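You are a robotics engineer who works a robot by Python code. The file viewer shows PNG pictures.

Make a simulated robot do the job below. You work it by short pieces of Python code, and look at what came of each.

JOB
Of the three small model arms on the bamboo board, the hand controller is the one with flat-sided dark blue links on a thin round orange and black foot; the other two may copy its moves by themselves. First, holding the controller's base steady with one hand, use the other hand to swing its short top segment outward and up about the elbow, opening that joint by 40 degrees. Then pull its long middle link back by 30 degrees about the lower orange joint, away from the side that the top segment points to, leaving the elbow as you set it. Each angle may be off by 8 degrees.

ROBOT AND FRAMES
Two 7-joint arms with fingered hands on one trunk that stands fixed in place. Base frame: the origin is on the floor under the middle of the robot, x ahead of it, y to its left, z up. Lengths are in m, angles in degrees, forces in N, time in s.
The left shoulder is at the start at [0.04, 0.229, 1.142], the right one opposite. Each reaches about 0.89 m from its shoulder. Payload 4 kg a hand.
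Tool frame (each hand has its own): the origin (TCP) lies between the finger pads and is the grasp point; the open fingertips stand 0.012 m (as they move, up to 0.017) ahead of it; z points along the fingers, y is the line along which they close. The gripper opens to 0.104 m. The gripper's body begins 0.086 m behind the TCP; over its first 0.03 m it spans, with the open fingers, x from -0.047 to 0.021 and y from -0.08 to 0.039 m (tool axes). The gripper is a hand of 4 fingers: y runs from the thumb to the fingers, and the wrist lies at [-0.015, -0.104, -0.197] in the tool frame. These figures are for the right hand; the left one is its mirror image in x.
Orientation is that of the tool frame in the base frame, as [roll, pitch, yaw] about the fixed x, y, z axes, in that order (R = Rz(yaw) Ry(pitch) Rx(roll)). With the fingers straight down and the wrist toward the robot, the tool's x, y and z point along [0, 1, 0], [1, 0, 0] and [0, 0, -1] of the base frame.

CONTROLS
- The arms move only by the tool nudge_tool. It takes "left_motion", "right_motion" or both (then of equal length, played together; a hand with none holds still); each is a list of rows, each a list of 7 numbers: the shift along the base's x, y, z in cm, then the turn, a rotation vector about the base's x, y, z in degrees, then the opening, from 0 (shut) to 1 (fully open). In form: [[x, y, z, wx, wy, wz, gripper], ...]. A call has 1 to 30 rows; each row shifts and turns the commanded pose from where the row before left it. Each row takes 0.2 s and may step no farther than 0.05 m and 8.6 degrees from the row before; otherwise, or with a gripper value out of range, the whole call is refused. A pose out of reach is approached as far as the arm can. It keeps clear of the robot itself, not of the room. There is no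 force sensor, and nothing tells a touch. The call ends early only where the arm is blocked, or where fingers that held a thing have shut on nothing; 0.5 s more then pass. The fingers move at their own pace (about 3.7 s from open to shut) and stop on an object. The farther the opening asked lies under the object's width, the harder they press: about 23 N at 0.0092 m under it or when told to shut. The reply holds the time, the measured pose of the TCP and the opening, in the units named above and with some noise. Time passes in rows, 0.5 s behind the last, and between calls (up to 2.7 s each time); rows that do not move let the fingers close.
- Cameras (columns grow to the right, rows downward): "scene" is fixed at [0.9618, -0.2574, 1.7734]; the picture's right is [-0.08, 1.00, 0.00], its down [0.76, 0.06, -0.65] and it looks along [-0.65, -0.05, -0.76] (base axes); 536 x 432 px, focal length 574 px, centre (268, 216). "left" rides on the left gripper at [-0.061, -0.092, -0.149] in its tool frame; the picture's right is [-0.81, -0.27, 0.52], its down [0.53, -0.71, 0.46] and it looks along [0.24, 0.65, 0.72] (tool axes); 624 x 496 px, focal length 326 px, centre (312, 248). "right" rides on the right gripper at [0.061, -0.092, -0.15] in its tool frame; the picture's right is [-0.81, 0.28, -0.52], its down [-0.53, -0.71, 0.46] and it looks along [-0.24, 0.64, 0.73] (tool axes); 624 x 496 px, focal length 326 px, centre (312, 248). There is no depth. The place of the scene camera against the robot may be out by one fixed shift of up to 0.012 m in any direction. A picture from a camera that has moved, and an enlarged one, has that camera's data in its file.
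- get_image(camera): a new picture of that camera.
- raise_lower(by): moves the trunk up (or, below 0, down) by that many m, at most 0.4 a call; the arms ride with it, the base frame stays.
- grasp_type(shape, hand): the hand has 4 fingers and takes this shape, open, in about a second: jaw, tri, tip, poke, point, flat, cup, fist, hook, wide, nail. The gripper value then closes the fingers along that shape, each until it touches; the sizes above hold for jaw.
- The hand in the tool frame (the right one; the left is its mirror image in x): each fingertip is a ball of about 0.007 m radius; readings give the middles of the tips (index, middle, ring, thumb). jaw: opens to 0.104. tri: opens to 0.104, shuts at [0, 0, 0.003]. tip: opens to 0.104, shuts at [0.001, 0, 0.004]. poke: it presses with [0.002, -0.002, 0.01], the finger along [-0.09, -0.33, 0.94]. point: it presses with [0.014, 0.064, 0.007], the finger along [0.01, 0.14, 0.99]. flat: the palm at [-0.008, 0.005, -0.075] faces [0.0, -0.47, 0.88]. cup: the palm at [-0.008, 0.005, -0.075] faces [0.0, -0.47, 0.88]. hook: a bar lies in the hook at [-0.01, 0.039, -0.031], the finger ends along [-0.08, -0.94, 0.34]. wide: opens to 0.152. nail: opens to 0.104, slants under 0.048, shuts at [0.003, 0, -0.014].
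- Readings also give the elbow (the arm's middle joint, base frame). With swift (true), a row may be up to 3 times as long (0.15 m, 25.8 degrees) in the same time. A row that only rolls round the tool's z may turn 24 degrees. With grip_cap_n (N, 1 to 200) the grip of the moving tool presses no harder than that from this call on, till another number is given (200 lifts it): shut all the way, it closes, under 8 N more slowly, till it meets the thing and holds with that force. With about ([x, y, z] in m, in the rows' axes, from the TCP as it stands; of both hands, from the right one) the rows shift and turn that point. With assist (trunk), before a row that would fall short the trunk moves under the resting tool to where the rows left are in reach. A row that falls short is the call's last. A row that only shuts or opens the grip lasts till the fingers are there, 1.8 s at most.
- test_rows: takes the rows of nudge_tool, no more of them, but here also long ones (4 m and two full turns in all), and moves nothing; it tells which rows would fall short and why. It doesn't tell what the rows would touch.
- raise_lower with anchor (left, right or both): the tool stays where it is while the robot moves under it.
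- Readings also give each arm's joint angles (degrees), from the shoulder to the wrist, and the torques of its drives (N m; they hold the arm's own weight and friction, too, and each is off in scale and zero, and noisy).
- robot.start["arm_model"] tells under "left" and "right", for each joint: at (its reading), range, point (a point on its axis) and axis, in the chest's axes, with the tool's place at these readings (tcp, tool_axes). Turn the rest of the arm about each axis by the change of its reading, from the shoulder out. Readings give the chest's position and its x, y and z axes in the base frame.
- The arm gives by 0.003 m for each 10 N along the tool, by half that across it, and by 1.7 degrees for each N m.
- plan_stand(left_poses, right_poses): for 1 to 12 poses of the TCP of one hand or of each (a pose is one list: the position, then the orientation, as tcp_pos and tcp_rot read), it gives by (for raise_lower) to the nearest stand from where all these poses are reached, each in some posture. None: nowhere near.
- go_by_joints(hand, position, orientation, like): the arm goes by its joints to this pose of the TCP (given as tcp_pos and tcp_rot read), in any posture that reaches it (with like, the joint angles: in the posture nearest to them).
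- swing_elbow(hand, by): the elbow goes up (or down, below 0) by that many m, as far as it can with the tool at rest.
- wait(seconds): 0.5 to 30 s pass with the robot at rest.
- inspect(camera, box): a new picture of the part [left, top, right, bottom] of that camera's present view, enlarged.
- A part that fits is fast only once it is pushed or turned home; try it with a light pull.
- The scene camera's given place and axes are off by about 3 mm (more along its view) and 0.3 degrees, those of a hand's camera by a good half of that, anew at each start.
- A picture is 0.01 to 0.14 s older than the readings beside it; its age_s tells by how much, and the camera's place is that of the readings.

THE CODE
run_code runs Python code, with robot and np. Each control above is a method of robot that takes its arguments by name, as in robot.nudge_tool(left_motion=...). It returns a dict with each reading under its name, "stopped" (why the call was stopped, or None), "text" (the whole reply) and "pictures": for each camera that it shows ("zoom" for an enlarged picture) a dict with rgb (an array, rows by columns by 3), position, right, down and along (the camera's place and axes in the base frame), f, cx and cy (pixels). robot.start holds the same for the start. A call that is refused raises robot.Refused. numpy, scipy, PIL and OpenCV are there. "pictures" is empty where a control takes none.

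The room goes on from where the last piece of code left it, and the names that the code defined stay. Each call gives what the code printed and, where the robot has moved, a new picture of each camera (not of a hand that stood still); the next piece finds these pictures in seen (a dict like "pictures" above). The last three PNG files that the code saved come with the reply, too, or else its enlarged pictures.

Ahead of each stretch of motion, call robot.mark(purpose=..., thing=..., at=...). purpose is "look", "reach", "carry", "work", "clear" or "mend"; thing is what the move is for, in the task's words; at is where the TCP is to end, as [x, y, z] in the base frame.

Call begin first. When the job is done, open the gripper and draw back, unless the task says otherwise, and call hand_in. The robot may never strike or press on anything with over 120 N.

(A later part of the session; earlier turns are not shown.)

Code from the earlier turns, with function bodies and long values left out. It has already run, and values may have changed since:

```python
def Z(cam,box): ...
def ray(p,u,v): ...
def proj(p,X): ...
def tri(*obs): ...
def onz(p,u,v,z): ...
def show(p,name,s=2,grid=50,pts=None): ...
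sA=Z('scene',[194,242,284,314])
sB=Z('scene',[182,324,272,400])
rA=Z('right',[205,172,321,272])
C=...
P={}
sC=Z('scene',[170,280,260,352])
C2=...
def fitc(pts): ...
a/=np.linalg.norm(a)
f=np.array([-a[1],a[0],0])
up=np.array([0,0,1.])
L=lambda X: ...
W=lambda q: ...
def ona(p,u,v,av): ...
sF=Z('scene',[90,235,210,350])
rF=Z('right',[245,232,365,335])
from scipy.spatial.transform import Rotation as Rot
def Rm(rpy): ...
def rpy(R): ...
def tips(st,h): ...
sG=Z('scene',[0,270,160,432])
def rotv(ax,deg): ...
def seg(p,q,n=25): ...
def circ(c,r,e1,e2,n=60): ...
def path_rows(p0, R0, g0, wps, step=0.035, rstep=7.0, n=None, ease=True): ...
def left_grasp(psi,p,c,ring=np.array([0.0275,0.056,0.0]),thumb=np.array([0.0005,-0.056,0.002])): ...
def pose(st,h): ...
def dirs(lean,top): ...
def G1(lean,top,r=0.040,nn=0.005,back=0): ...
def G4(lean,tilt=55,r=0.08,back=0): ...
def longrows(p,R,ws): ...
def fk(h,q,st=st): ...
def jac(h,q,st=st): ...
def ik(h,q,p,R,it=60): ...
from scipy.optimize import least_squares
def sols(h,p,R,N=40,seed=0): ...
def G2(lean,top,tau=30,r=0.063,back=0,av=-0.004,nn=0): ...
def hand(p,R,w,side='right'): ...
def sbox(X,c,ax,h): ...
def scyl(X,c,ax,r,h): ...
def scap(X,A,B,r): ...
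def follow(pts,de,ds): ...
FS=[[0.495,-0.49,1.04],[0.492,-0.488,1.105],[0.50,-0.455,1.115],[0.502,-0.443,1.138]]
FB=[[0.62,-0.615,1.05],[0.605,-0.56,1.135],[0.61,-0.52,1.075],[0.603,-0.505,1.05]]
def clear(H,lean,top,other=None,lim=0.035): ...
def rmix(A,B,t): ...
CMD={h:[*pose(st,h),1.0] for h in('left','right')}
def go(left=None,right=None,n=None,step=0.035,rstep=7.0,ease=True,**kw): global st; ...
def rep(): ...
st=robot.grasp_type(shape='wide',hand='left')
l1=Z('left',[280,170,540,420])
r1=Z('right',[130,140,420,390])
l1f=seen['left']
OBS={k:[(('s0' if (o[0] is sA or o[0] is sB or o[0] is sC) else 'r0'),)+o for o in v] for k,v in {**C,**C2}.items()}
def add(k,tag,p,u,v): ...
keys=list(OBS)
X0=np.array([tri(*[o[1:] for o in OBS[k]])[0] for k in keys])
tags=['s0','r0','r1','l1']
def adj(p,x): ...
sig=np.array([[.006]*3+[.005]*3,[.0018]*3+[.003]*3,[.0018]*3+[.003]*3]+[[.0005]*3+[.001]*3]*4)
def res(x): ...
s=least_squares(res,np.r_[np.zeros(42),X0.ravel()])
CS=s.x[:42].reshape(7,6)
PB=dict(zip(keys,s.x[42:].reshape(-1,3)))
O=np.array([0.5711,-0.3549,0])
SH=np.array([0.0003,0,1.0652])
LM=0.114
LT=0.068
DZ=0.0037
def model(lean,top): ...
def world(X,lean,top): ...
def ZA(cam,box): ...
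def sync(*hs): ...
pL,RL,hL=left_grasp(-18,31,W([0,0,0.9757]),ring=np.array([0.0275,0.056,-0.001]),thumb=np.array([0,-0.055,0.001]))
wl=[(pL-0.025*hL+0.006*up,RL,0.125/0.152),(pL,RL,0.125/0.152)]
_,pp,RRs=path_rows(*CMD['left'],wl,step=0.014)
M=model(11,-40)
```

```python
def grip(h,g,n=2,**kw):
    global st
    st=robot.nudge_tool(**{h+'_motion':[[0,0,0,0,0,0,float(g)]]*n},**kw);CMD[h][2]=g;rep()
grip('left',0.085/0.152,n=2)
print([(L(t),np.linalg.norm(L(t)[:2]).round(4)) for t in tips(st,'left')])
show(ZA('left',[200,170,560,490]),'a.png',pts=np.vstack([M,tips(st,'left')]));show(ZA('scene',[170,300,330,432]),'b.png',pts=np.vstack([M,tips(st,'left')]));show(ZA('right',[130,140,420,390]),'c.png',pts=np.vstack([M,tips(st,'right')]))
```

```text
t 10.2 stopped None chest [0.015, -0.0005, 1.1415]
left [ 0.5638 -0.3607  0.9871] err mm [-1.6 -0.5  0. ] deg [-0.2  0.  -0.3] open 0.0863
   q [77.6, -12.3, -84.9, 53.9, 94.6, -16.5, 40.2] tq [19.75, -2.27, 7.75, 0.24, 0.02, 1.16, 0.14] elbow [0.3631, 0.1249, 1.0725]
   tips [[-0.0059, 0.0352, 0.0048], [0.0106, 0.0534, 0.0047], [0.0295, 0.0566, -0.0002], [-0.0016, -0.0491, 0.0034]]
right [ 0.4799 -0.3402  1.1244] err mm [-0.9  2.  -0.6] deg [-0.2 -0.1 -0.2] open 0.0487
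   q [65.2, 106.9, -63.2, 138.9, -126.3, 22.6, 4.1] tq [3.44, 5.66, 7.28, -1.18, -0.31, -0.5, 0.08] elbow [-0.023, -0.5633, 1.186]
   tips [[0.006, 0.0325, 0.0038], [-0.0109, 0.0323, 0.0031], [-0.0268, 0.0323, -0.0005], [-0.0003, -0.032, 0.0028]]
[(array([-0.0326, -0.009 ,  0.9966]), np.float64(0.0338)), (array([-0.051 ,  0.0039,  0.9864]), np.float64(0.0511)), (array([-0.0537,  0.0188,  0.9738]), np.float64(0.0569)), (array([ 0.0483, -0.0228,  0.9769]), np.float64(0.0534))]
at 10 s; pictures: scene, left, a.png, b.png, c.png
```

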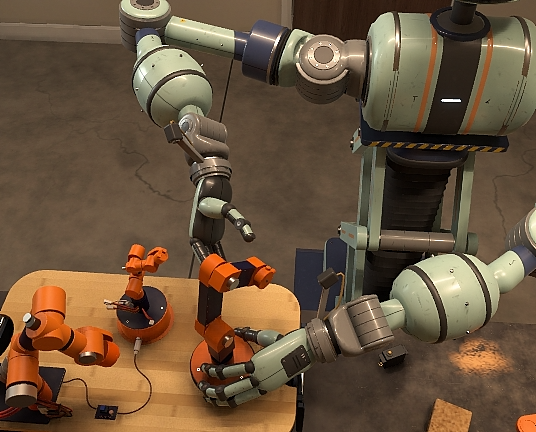

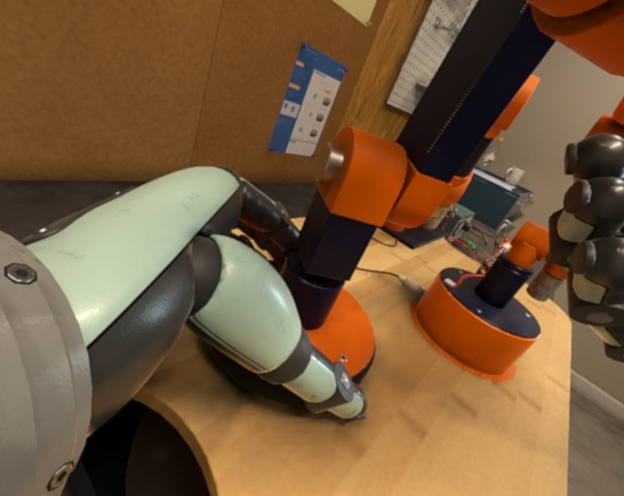

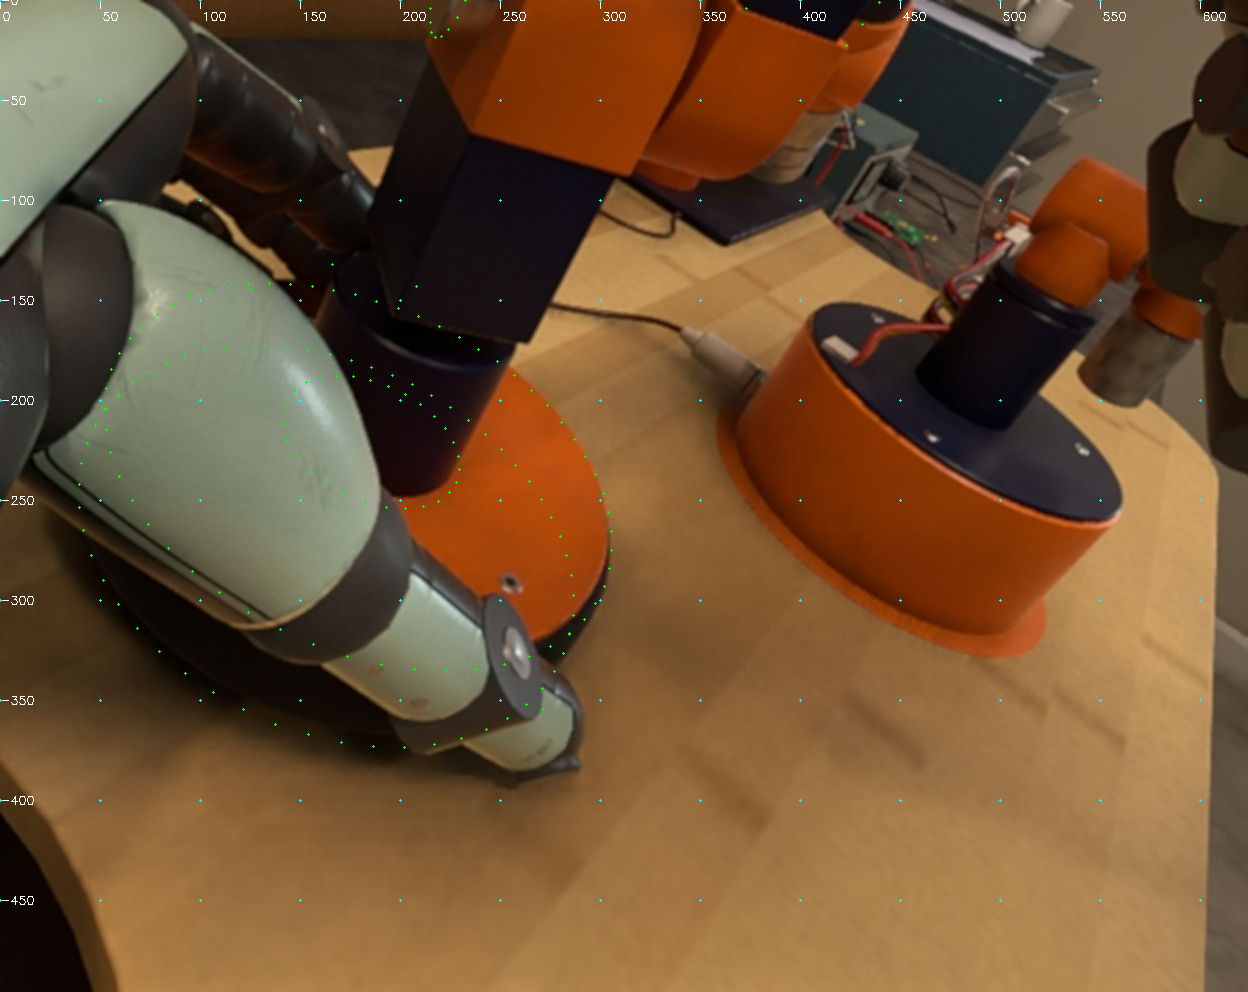

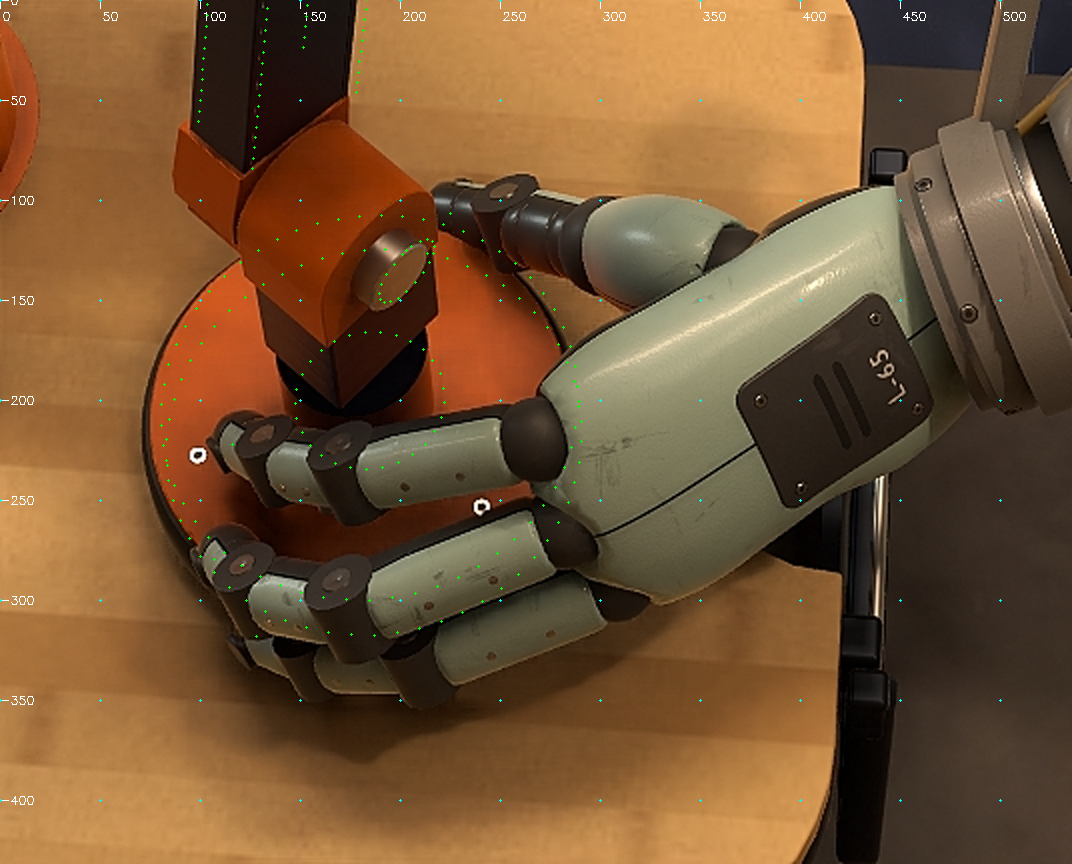

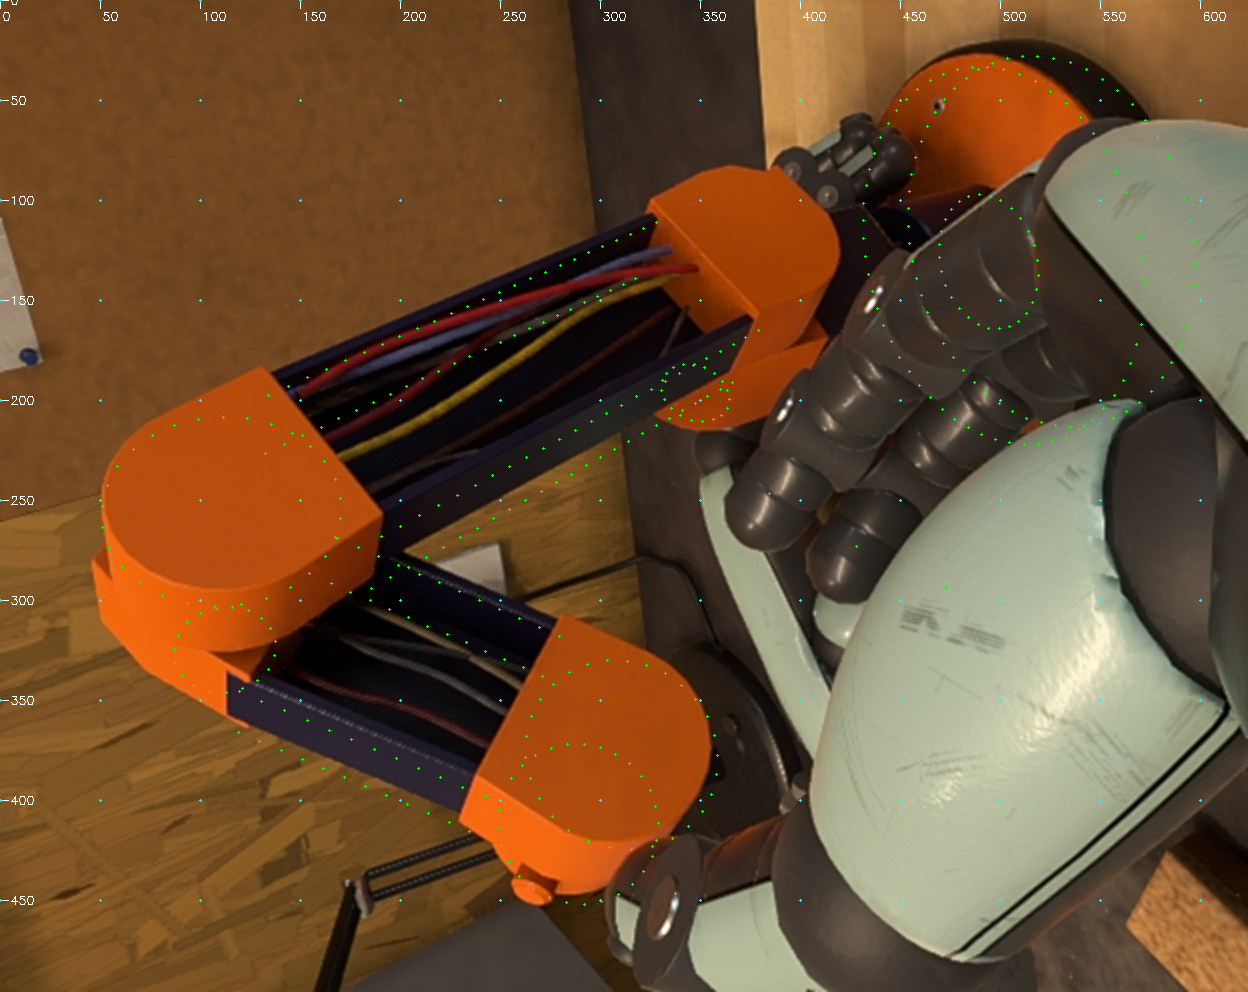

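```python
LEAN0,TOP0=10.9,-39.9
def frames(lean,top):
    m,mn,d,n=dirs(lean,top);s=W(SH);e=s+LM*m
    return {'b':(O,np.c_[f,a,up]),'m':(s,np.c_[mn,a,m]),'t':(e,np.c_[d,a,n])}
def body(k):
    if k.startswith(('screw','shouse','box_bot','shcap','switch')):return 'b'
    if k.startswith(('mid','ehouse','lowblock')):return 'm'
    return 't'
F0=frames(LEAN0,TOP0);FE={k:(body(k),F0[body(k)][1].T@(PB[k]-F0[body(k)][0])) for k in keys if k!='f_screw'}
FE['ecap']=('t',F0['t'][1].T@(ona(adj(sA,CS[0]),252,252,0.0137)-F0['t'][0]))
for k in FE:print(k,FE[k])
YAW0=np.degrees(np.arctan2(a[1],a[0]));O0=O.copy()
def setpose(x,y,yaw):
    global O,a,f
    O=np.array([x,y,0]);a=np.array([np.cos(np.radians(yaw)),np.sin(np.radians(yaw)),0]);f=np.array([-a[1],a[0],0])
def feat(k,lean,top):
    o,B=frames(lean,top)[FE[k][0]];return o+B@FE[k][1]
def fit(obs,lean,top):
    cams=[]
    for o in obs:
        if not any(o[1] is c for c in cams):cams.append(o[1])
    def res(x):
        setpose(*x[:3]);r=list(x[5:]/0.001)
        for k,p,u,v in obs:
            i=[p is c for c in cams].index(True)
            o,d=ray(p,u,v);r+=list(np.cross(feat(k,x[3],x[4])-o-x[5+3*i:8+3*i],d)/0.0005)
        return np.array(r)
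    s=least_squares(res,np.r_[O[0],O[1],np.degrees(np.arctan2(a[1],a[0])),lean,top,np.zeros(3*len(cams))],x_scale=np.r_[.001,.001,1,1,1,np.ones(3*len(cams))*.001]);x=s.x;setpose(*x[:3])
    print('cost',round(s.cost,1),'shift mm',((O-O0)*1000).round(1),'yaw',round(x[2]-YAW0,1),'lean',round(x[3],1),'top',round(x[4],1),'elbow opened',round(x[4]-TOP0+x[3]-LEAN0,1),'link back',round(LEAN0-x[3],1),'cam',(x[5:]*1000).round(1))
    return x[3],x[4]
r2=ZA('right',[130,140,420,390]);s2=ZA('scene',[170,300,330,432])
lean,top=fit([('screw1',r2,469,53),('lowblock_back_noncap',r2,324,102),('ehouse_back_noncap',r2,131,183),('ehouse_front_noncap',r2,191,258),('lowblock_front_noncap',r2,378,157),('wbox_back_noncap',r2,237,388),('wbox_bot_noncap',r2,280,307),('box_back_noncap',r2,46,282),('top_e_noncap',r2,114,337),('wbox_back_cap',r2,230,410),
('screw1',s2,99,227.5),('screw2',s2,241,253),('shcap',s2,198,138),('lowblock_back_noncap',s2,90,63),('shouse_front_cap',s2,219,119)],LEAN0,TOP0)
# finger joints of the right index, from the hand camera
pR,RR_=pose(st,'right')
for nm,(u,v),xp in(('DIP',(392,205),0.0155),('PIP',(437,145),0.019)):
    o,d=ray(r2,u,v);o=RR_.T@(o-pR);d=RR_.T@d;print(nm,o+d*(xp-o[0])/d[0])
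HL=hand(*pose(st,'left'),0.09,'left')
for tau in(13,17):
  for r in(0.060,0.063):
    print(tau,r,[clear(hand(*G2(lean,top,tau,r=r,av=-0.003,back=b),0.046),lean,top,HL,0.02) for b in(0.015,0)])
```

```text
knob ('t', array([0.0658, 0.0157, 0.0191]))
top_e_noncap ('t', array([ 0.0105, -0.0097,  0.0155]))
top_e_cap ('t', array([0.0106, 0.006 , 0.0154]))
top_w_noncap ('t', array([ 0.0502, -0.0097,  0.0155]))
top_w_cap ('t', array([0.0501, 0.0064, 0.0155]))
box_back_cap ('t', array([-0.0154,  0.0075,  0.0085]))
box_back_noncap ('t', array([-0.0153, -0.0117,  0.0087]))
box_front_cap ('t', array([0.0139, 0.0076, 0.0158]))
wbox_back_noncap ('t', array([ 0.0504, -0.0118,  0.0161]))
wbox_back_cap ('t', array([0.0505, 0.0077, 0.0161]))
screw1 ('b', array([-0.033 , -0.0192,  0.9827]))
screw2 ('b', array([0.0004, 0.0374, 0.9828]))
mid_bot_back_noncap ('m', array([-0.014 , -0.0309,  0.0162]))
mid_bot_front_cap ('m', array([ 0.016 , -0.0145,  0.0153]))
ehouse_back_noncap ('m', array([-0.0153, -0.0326,  0.0975]))
shouse_front_cap ('b', array([0.017 , 0.0126, 1.0502]))
box_bot_front_cap ('b', array([0.0162, 0.0114, 1.0181]))
lowblock_back_noncap ('m', array([-0.0153, -0.0324,  0.0164]))
screw3 ('b', array([ 0.0327, -0.0195,  0.9829]))
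shcap ('b', array([0.0002, 0.0181, 1.0655]))
lowblock_front_noncap ('m', array([ 0.0162, -0.0324,  0.0163]))
switch ('b', array([-0.0216,  0.0113,  0.9838]))
wscrew ('t', array([0.0674, 0.0222, 0.0018]))
ehouse_front_noncap ('m', array([ 0.0163, -0.0326,  0.0976]))
wbox_bot_noncap ('t', array([ 0.052 , -0.011 , -0.0152]))
ecap ('t', array([ 0.002 ,  0.0137, -0.0003]))
cost 2.9 shift mm [ 1.4 -2.   0. ] yaw 1.6 lean 11.0 top -40.3 elbow opened -0.3 link back -0.1 cam [ 0.1  0.  -0.2 -0.1 -0.  -0. ]
DIP [ 0.0155  0.0312 -0.0158]
PIP [ 0.019   0.0332 -0.0426]
13 0.06 ['mid:8(idx) top:7(thT)', 'mid:4(idx) low:17(idx) top:6(thT) wcyl:10(midT) knobs:11(thT)']
13 0.063 ['mid:11(idx) top:7(thT)', 'mid:6(idx) low:17(idx) top:6(thT) wcyl:10(midT) knobs:10(thT)']
17 0.06 ['mid:10(idx) top:7(thT) wcyl:20(midT)', 'mid:6(idx) low:17(idx) top:6(thT) wcyl:10(midT) knobs:11(thT)']
17 0.063 ['mid:12(idx) top:7(thT)', 'mid:8(idx) low:17(idx) top:6(thT) wcyl:10(midT) knobs:10(thT)']
at 10 s; pictures: 045_zoom.png, 046_zoom.png
```

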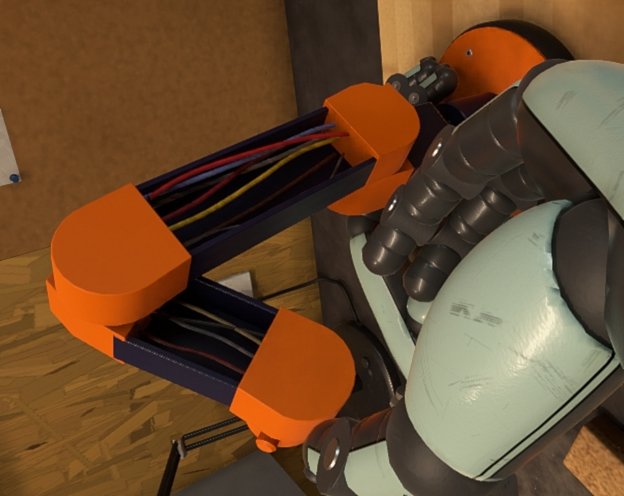

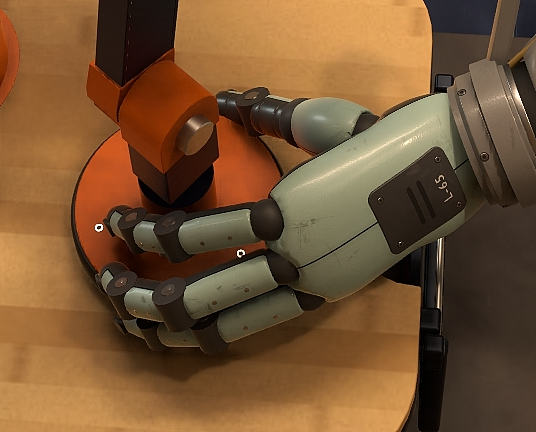

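```python
TAU=15;RG=0.061
lean,top=10.95,-40.1
gp,gR=G2(lean,top,TAU,r=RG,av=-0.003)
sync('right')
robot.mark(purpose='reach',thing="the controller's short top segment",at=[float(x) for x in gp])
go(right=[(*G2(lean,top,TAU,r=RG,av=-0.003,back=0.022),0.048/0.104),(gp,gR,0.048/0.104)],step=0.010)
def inb(X,b,lean,top):
    o,B=frames(lean,top)[b];return (np.atleast_2d(X)-o)@B
print(inb(tips(st,'right'),'t',lean,top))
M=model(lean,top)
show(ZA('right',[150,170,450,430]),'a.png',pts=np.vstack([M,tips(st,'right')]));show(ZA('scene',[180,225,310,330]),'b.png',pts=np.vstack([M,tips(st,'right')]))
```

```text
t 12.5 stopped None chest [0.0154, -0.0006, 1.1415]
left [ 0.5645 -0.3614  0.9866] err mm [-0.9 -1.2 -0.5] deg [-0.4  0.  -0.1] open 0.0839
   q [77.7, -12.4, -84.8, 53.8, 94.7, -16.6, 40.2] tq [19.03, -2.61, 6.23, 1.3, -0.02, 0.43, 0.04] elbow [0.3618, 0.1232, 1.0764]
   tips [[-0.0052, 0.0428, 0.0037], [0.0101, 0.052, 0.004], [0.028, 0.0565, 0.0004], [-0.0002, -0.0509, 0.0034]]
right [ 0.5116 -0.3193  1.1388] err mm [-2.   0.8  1.5] deg [0.  0.5 0. ] open 0.0487
   q [65.7, 97.8, -59.2, 136.0, -127.2, 29.8, 6.0] tq [6.08, 5.49, 7.76, -0.8, -0.4, -0.46, 0.04] elbow [0.0289, -0.5761, 1.1622]
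   tips [[0.006, 0.0325, 0.0038], [-0.0109, 0.0323, 0.0031], [-0.0268, 0.0323, -0.0005], [-0.0003, -0.032, 0.0028]]
[[ 0.0558 -0.0045 -0.0301]
 [ 0.0724 -0.0008 -0.0298]
 [ 0.0886 -0.0002 -0.0297]
 [ 0.0618 -0.0036  0.0344]]
at 12 s; pictures: scene, right, a.png, b.png
```

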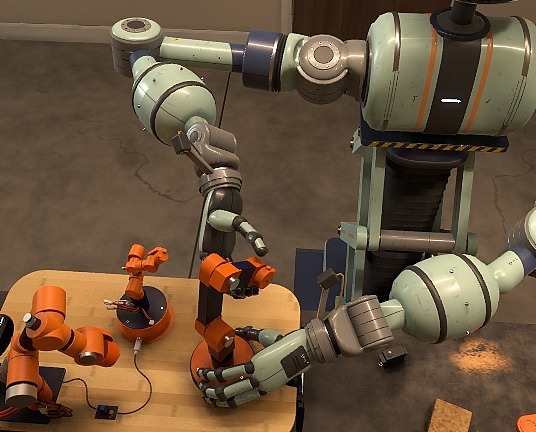

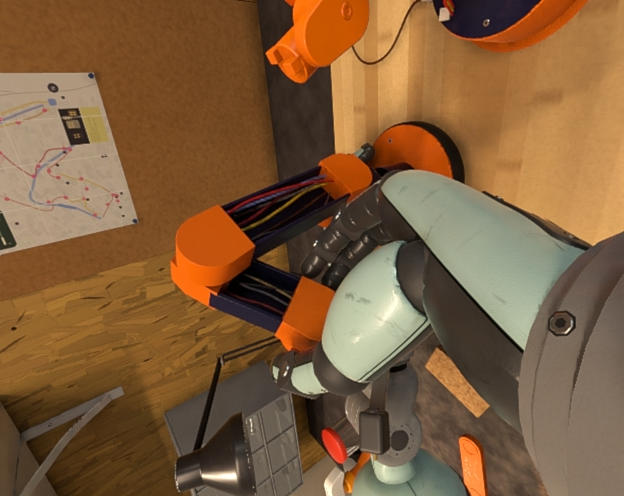

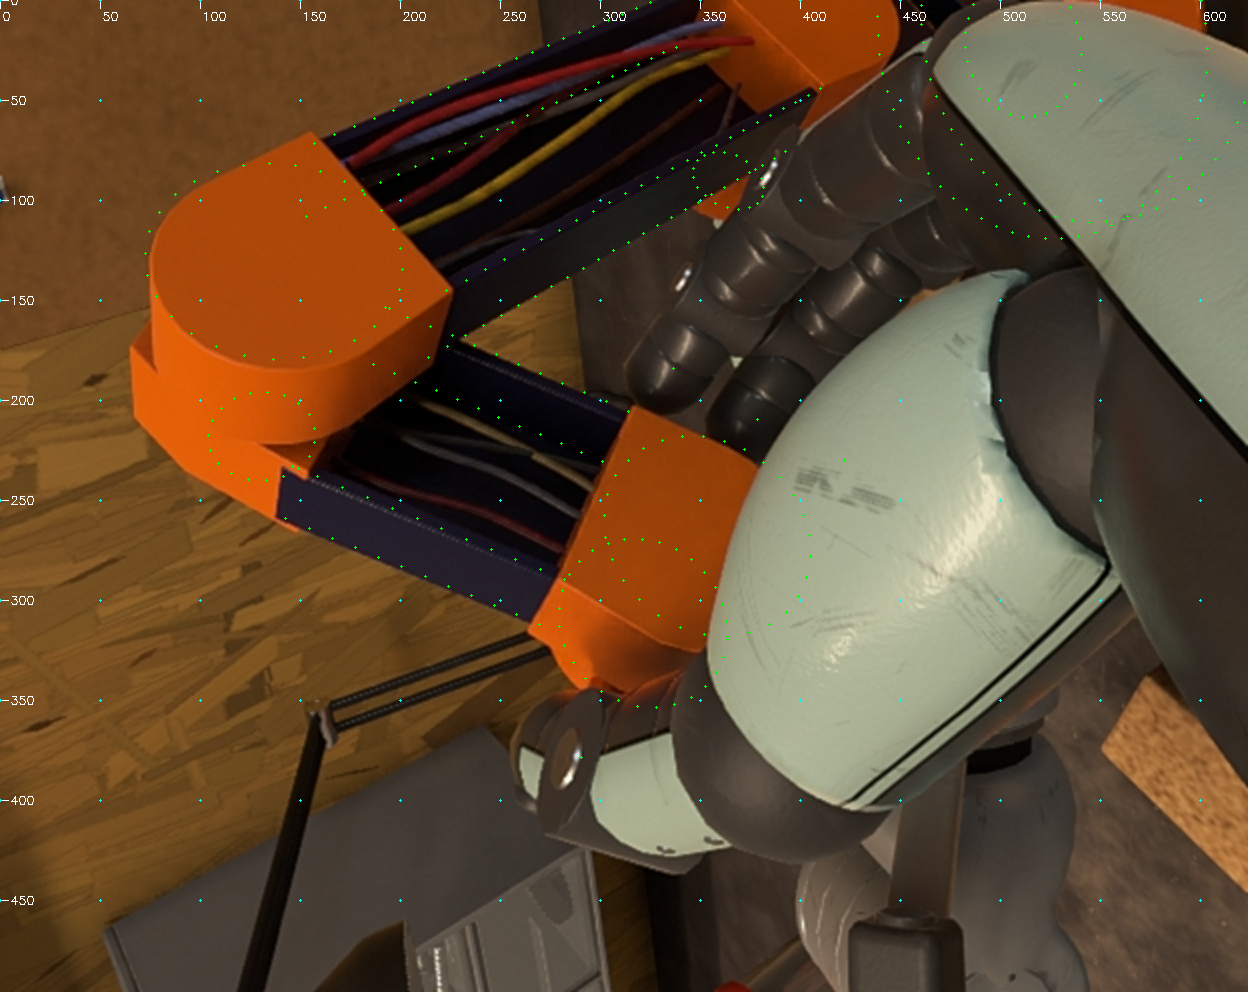

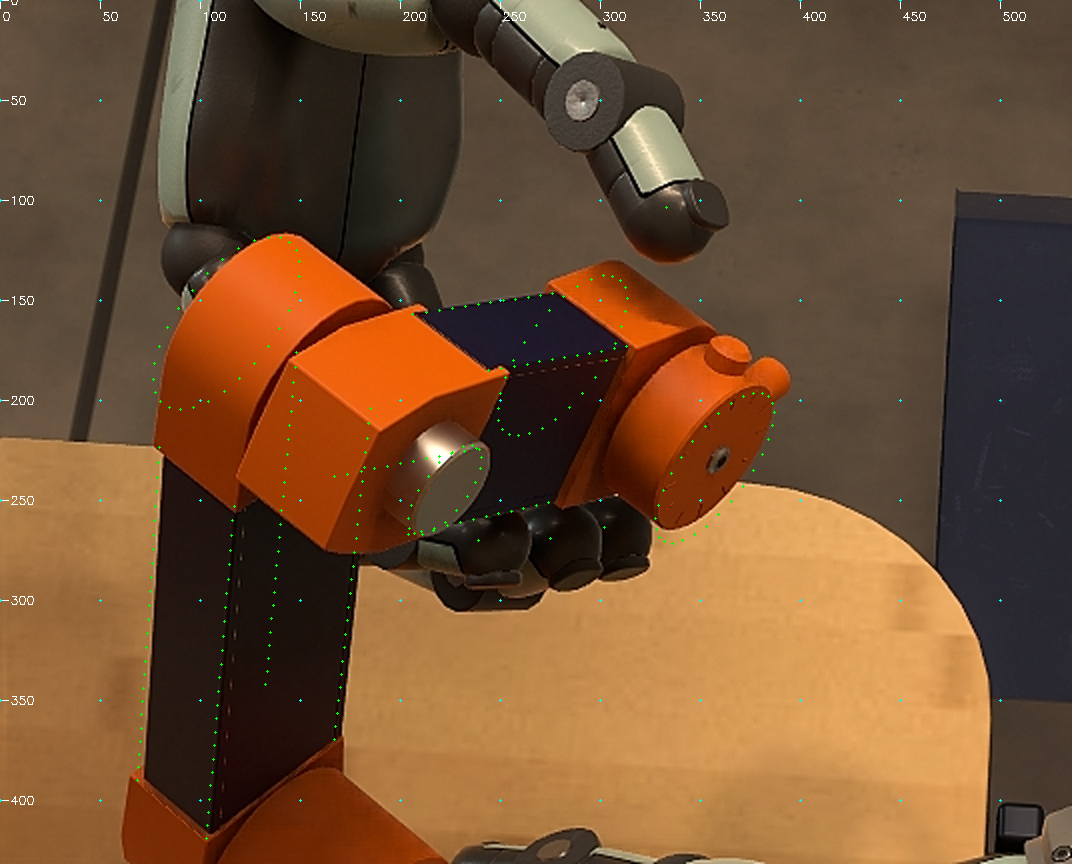

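```python
grip('right',0.025/0.104,n=2,grip_cap_n=12)
print(inb(tips(st,'right'),'t',lean,top))
r3=ZA('right',[150,170,450,430]);s3=ZA('scene',[180,225,310,330])
show(r3,'a.png',pts=np.vstack([M,tips(st,'right')]));show(s3,'b.png',pts=np.vstack([M,tips(st,'right')]))
```

```text
t 14.2 stopped None chest [0.0156, -0.0007, 1.1415]
left [ 0.5646 -0.3613  0.9865] err mm [-0.8 -1.1 -0.6] deg [-0.2  0.  -0.2] open 0.0848
   q [77.6, -12.4, -84.7, 53.7, 94.8, -16.7, 39.8] tq [19.03, -2.4, 6.14, 1.89, -0.01, 0.43, 0.14] elbow [0.3635, 0.1248, 1.0758]
   tips [[-0.0054, 0.0445, 0.0043], [0.0101, 0.052, 0.004], [0.028, 0.0565, 0.0004], [0.0, -0.0518, 0.003]]
right [ 0.5119 -0.3195  1.1386] err mm [-1.7  0.6  1.3] deg [ 0.   0.5 -0.1] open 0.0283
   q [65.7, 97.8, -59.2, 136.0, -127.1, 29.9, 6.0] tq [5.98, 5.9, 7.35, -0.57, -0.46, -0.73, 0.06] elbow [0.0289, -0.5761, 1.1622]
   tips [[0.0059, 0.022, 0.0036], [-0.0117, 0.0209, 0.0037], [-0.0278, 0.0163, -0.0005], [-0.0006, -0.0217, 0.003]]
[[ 0.0558 -0.0046 -0.02  ]
 [ 0.0727  0.     -0.0188]
 [ 0.0894  0.0001 -0.0141]
 [ 0.0619 -0.0033  0.0237]]
at 14 s; pictures: scene, right, a.png, b.png
```

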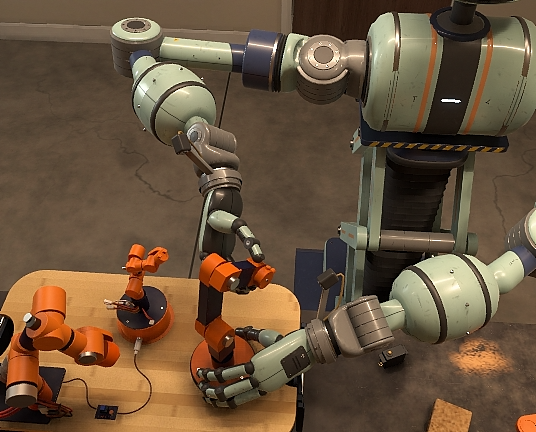

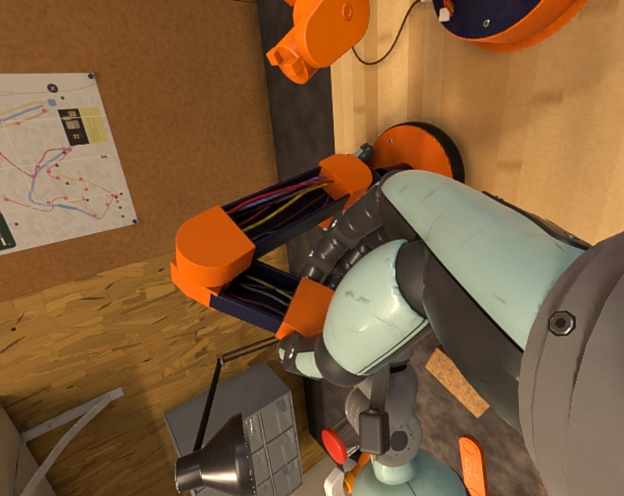

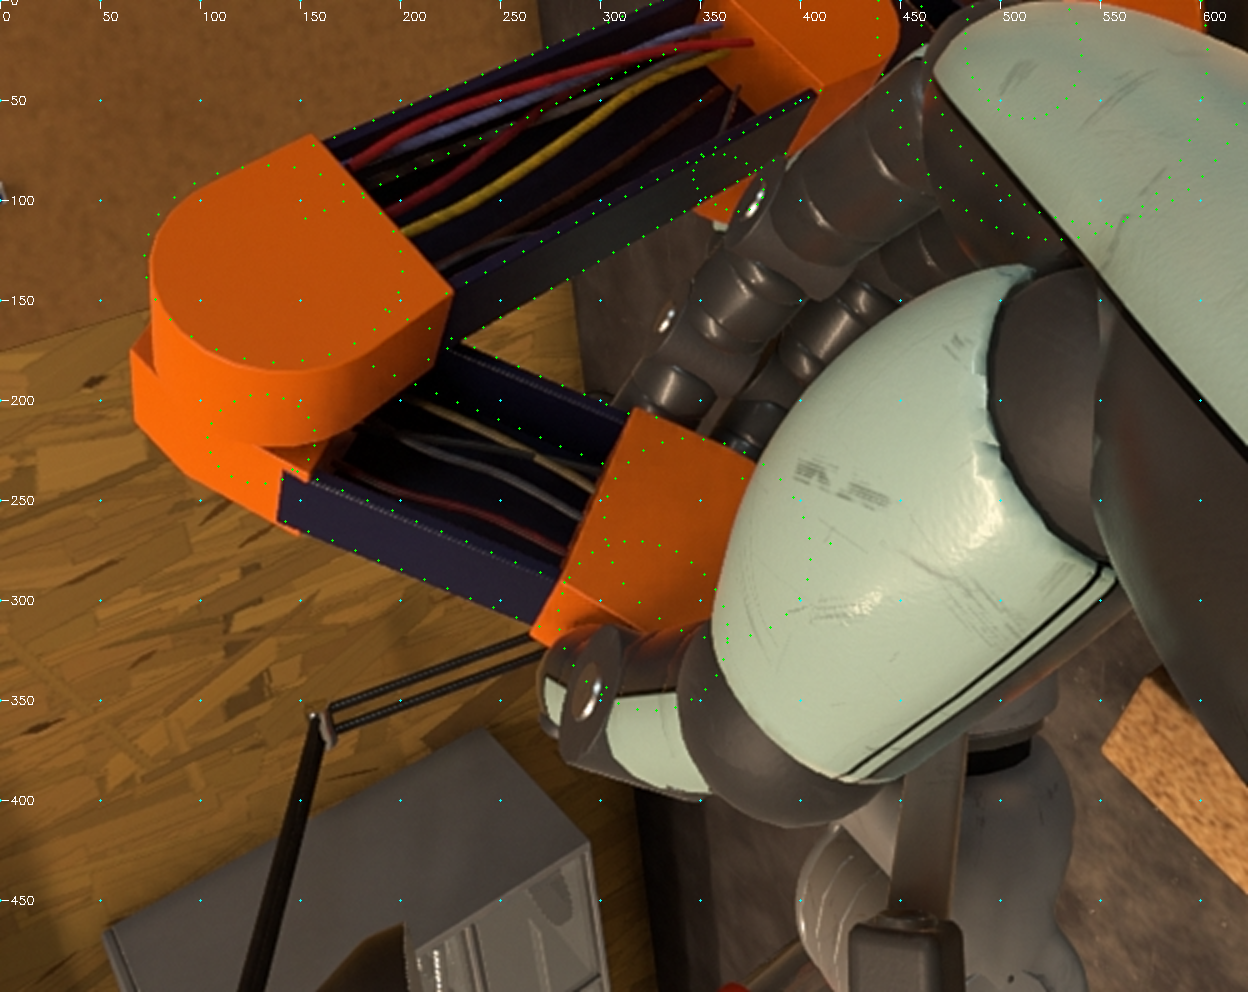

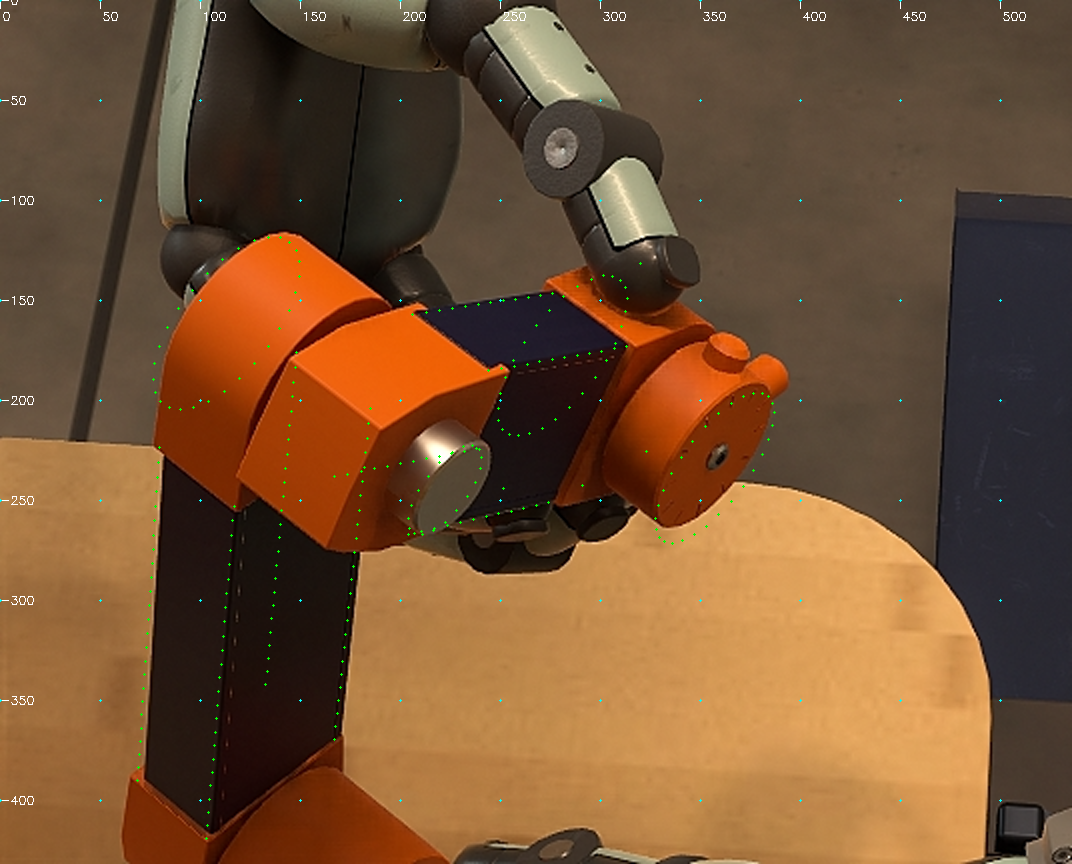

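```python
def arc(h,c,deg,n,turn=None,test=False):
    global st
    p,R=pose(st,h);turn=deg if turn is None else turn
    k=np.arange(n)+0.5;v=np.minimum(1,np.minimum((k+0.5)/3,(n-k+0.5)/3));s=np.r_[0,np.cumsum(v)]/v.sum()
    pp=[c+rotv(a,deg*t)@(p-c) for t in s]
    rows=[[float(x) for x in [*((pp[i+1]-pp[i])*100),*(a*turn*(s[i+1]-s[i])),CMD[h][2]]] for i in range(n)]
    t=robot.test_rows(**{h+'_motion':rows})['text'];print(t.split('\n')[0])
    if test or 'every row' not in t:return pp[-1]
    st=robot.nudge_tool(**{h+'_motion':rows});CMD[h][0]=pp[-1];CMD[h][1]=rotv(a,turn)@R;rep()
E=frames(lean,top)['t'][0]
end=arc('right',E,40,14,test=True)
robot.mark(purpose='work',thing="the controller's short top segment",at=[float(x) for x in end])
arc('right',E,40,14)
M=model(lean,0)
r4=ZA('right',[150,120,450,400]);s4=ZA('scene',[170,215,320,350])
show(r4,'a.png',pts=M);show(s4,'b.png',pts=M);s4f=ZA('scene',[0,210,280,432]);show(s4f,'c.png')
```

```text
every row is in reach
every row is in reach
t 17.5 stopped None chest [0.0156, -0.0006, 1.1415]
left [ 0.5646 -0.361   0.9866] err mm [-0.8 -0.8 -0.5] deg [-0.2  0.  -0.2] open 0.0843
   q [77.7, -12.3, -84.8, 53.8, 94.7, -16.6, 40.1] tq [18.48, -2.85, 6.26, 1.55, 0.0, 0.43, 0.15] elbow [0.3651, 0.1274, 1.0739]
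   tips [[-0.0054, 0.0445, 0.0043], [0.0098, 0.0509, 0.003], [0.0272, 0.0565, 0.0007], [0.0, -0.0518, 0.003]]
right [ 0.5015 -0.3107  1.1806] err mm [0.2 0.8 1.5] deg [ 0.3 -0.2  0. ] open 0.0287
   q [73.6, 88.4, -45.4, 122.7, -73.8, 60.1, -0.7] tq [8.01, 3.65, 8.31, -2.02, 0.07, -1.09, 0.04] elbow [0.0765, -0.5747, 1.1562]
   tips [[0.0049, 0.0225, 0.0047], [-0.0117, 0.0209, 0.0037], [-0.0278, 0.0163, -0.0005], [0.0009, -0.0222, 0.0035]]
at 18 s; pictures: scene, right, a.png, b.png, c.png
```

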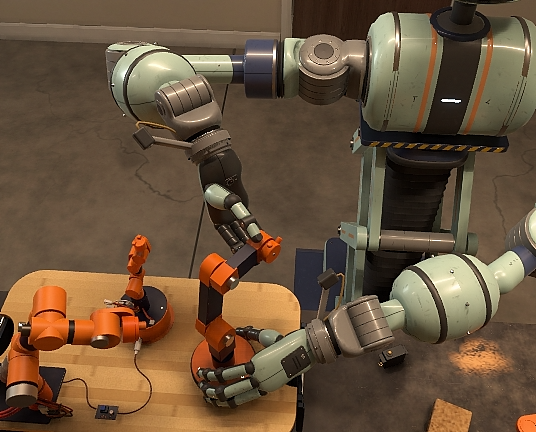

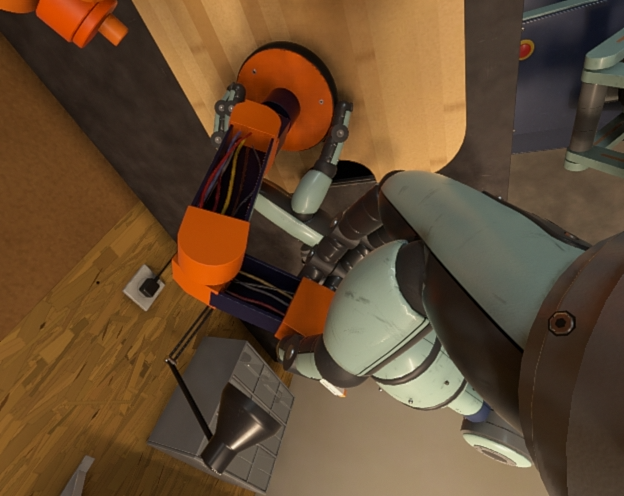

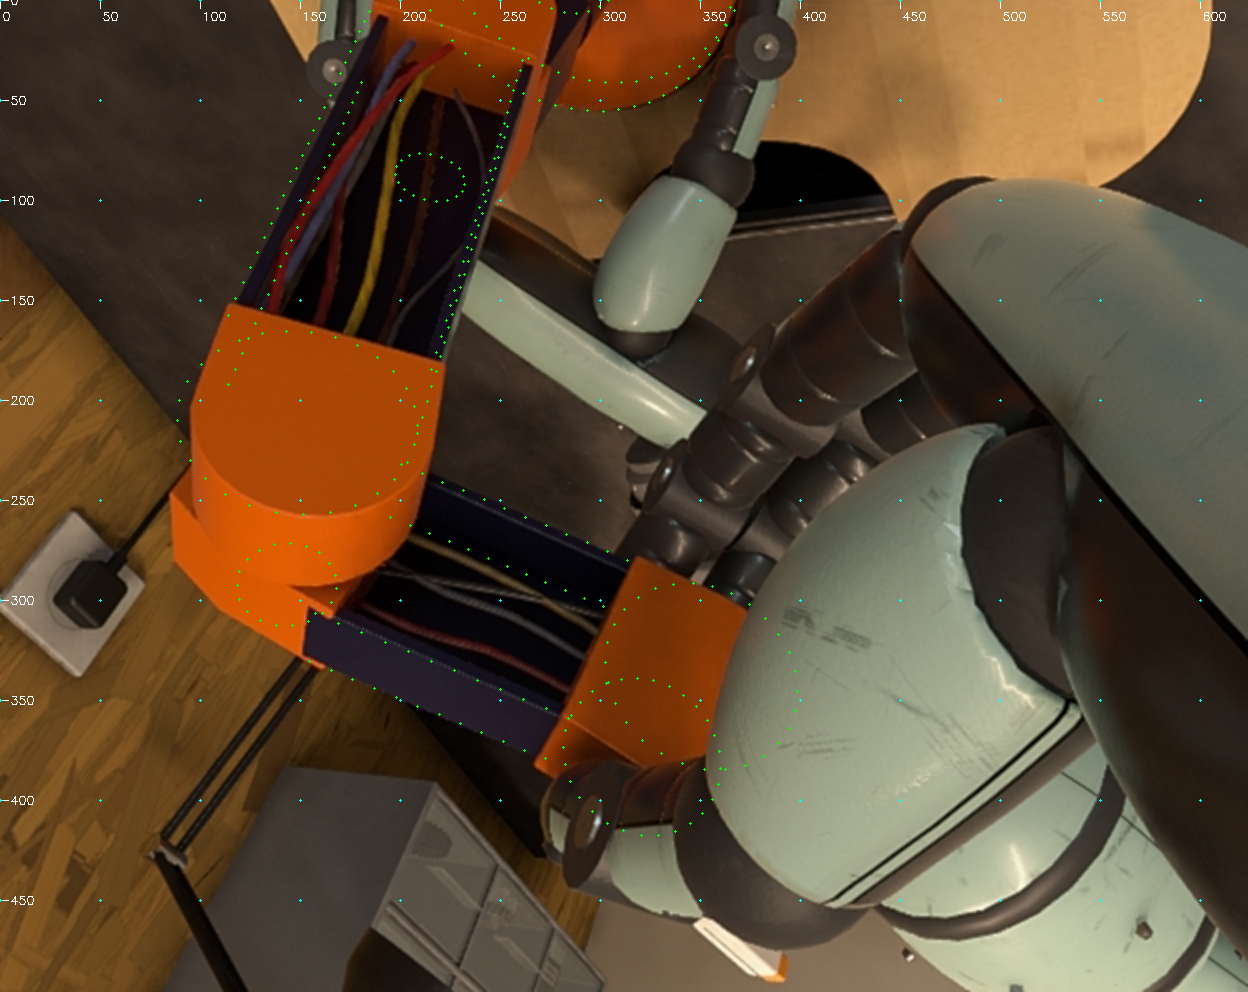

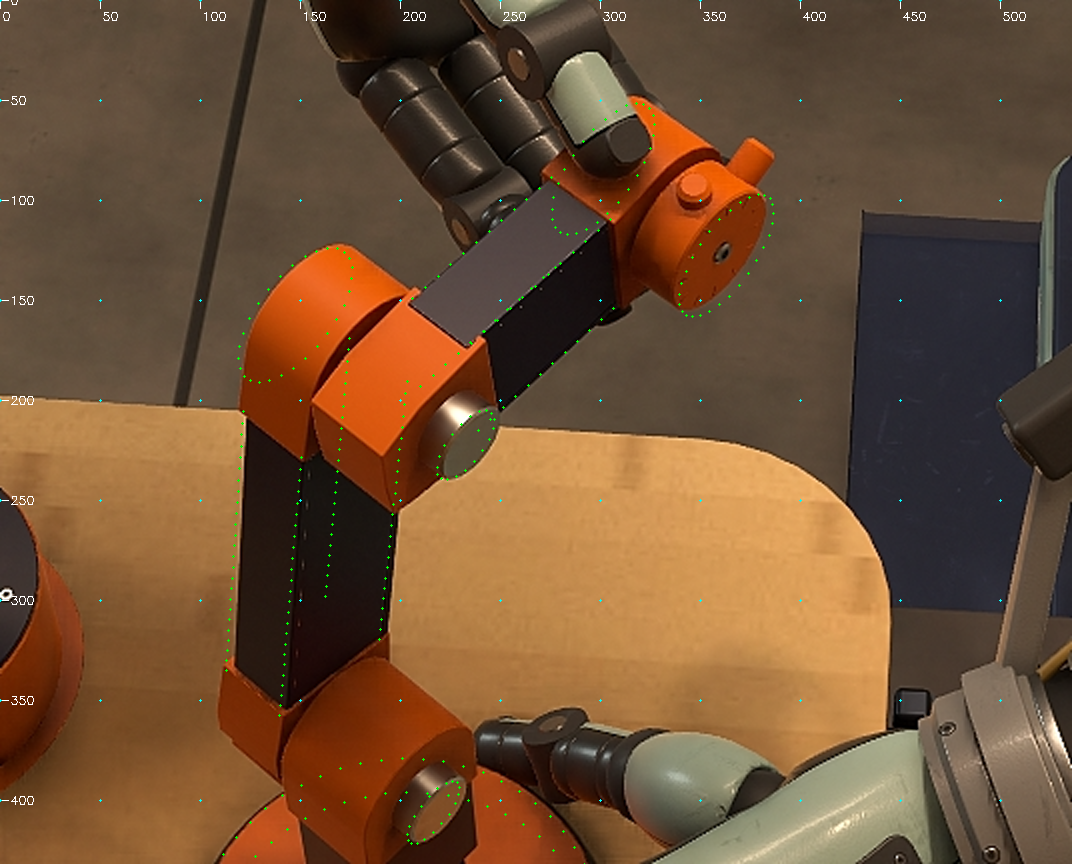

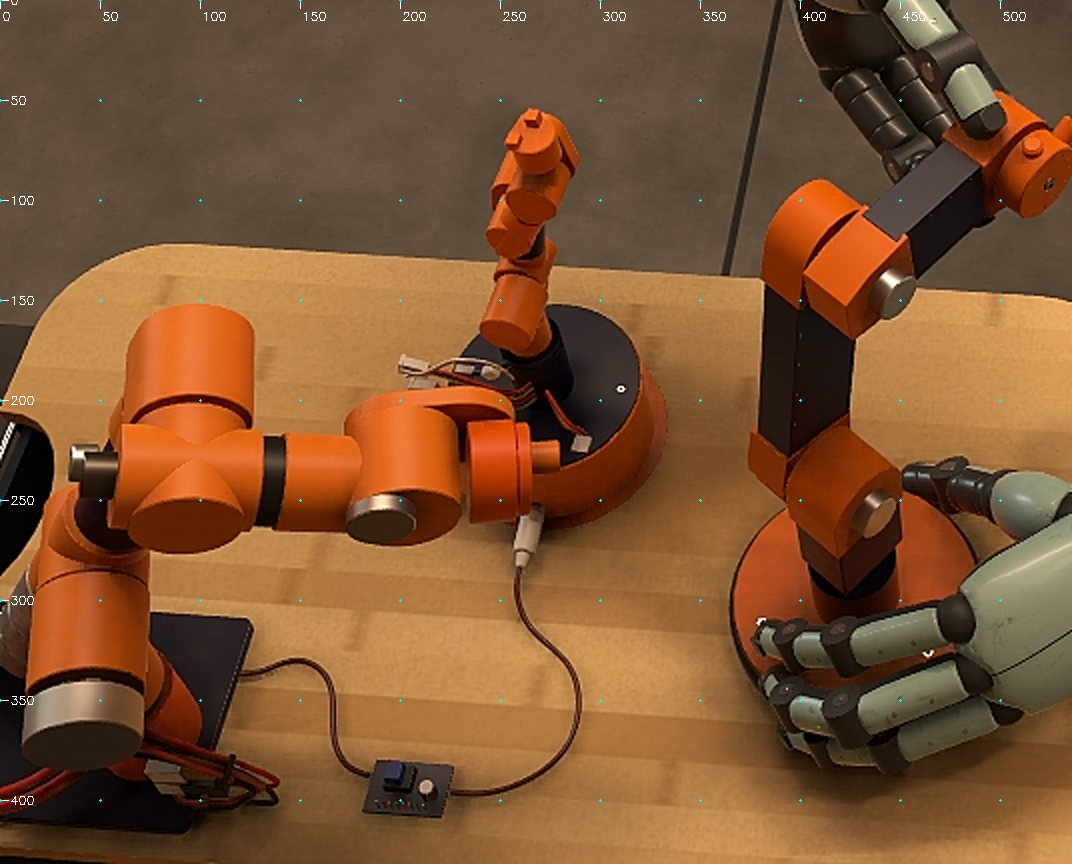

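```python
lean,top=fit([('ehouse_back_noncap',r4,114.5,151),('ehouse_front_noncap',r4,222.5,181),('lowblock_front_noncap',r4,270,30),('wbox_back_noncap',r4,282,359),('wbox_bot_noncap',r4,318,278),('box_back_noncap',r4,85,246),('top_e_noncap',r4,153.5,303),('wbox_back_cap',r4,267,383),('top_e_cap',r4,152,327),
('shcap',s4,219,404),('lowblock_back_noncap',s4,112,333),('ehouse_back_noncap',s4,120,205),('top_e_noncap',s4,205,151),('top_e_cap',s4,233,173),('top_w_noncap',s4,275,88),('top_w_cap',s4,304,110),('box_back_cap',s4,191,228),('box_back_noncap',s4,156,201),('wscrew',s4,361,126.5),('ecap',s4,234,221.5),('knob',s4,346.5,93)],lean,0)
r4f=adj(seen['right'],CS[1])
rg=ZA('right',[0,0,160,120]);show(rg,'a.png');l4=adj(robot.get_image(camera='left')['pictures']['left'],CS[2]);show(l4,'b.png')
print('big tip',tri((s4f,279,227),(r4f,123,38)),'ring',tri((s4f,258,234),(r4f,96,24)))
l1a=adj(l1f,CS[2]);sGa=adj(sG,CS[0])
print('big knob0',tri((sGa,72,127),(l1a,508,196)),'wrist cap0',tri((sGa,232,237),(l1a,444,262)),'sh cap',tri((sGa,57,350),(l1a,421,283)))
```

```text
cost 11.4 shift mm [ 0.3 -0.9  0. ] yaw 1.5 lean 9.9 top 1.2 elbow opened 40.1 link back 1.0 cam [ 0.2  0.1  1.4 -0.2 -0.1  0.3]
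big tip (array([ 0.5863, -0.4512,  1.1018]), [0.0002, 0.0002]) ring (array([ 0.5947, -0.4621,  1.1053]), [0.0011, 0.0011])
big knob0 (array([ 0.5761, -0.6241,  1.0786]), [0.0009, 0.0009]) wrist cap0 (array([ 0.5857, -0.5595,  0.9849]), [0.0007, 0.0007]) sh cap (array([ 0.6179, -0.6806,  0.8905]), [0.0022, 0.0022])
at 18 s; pictures: a.png, b.png
```

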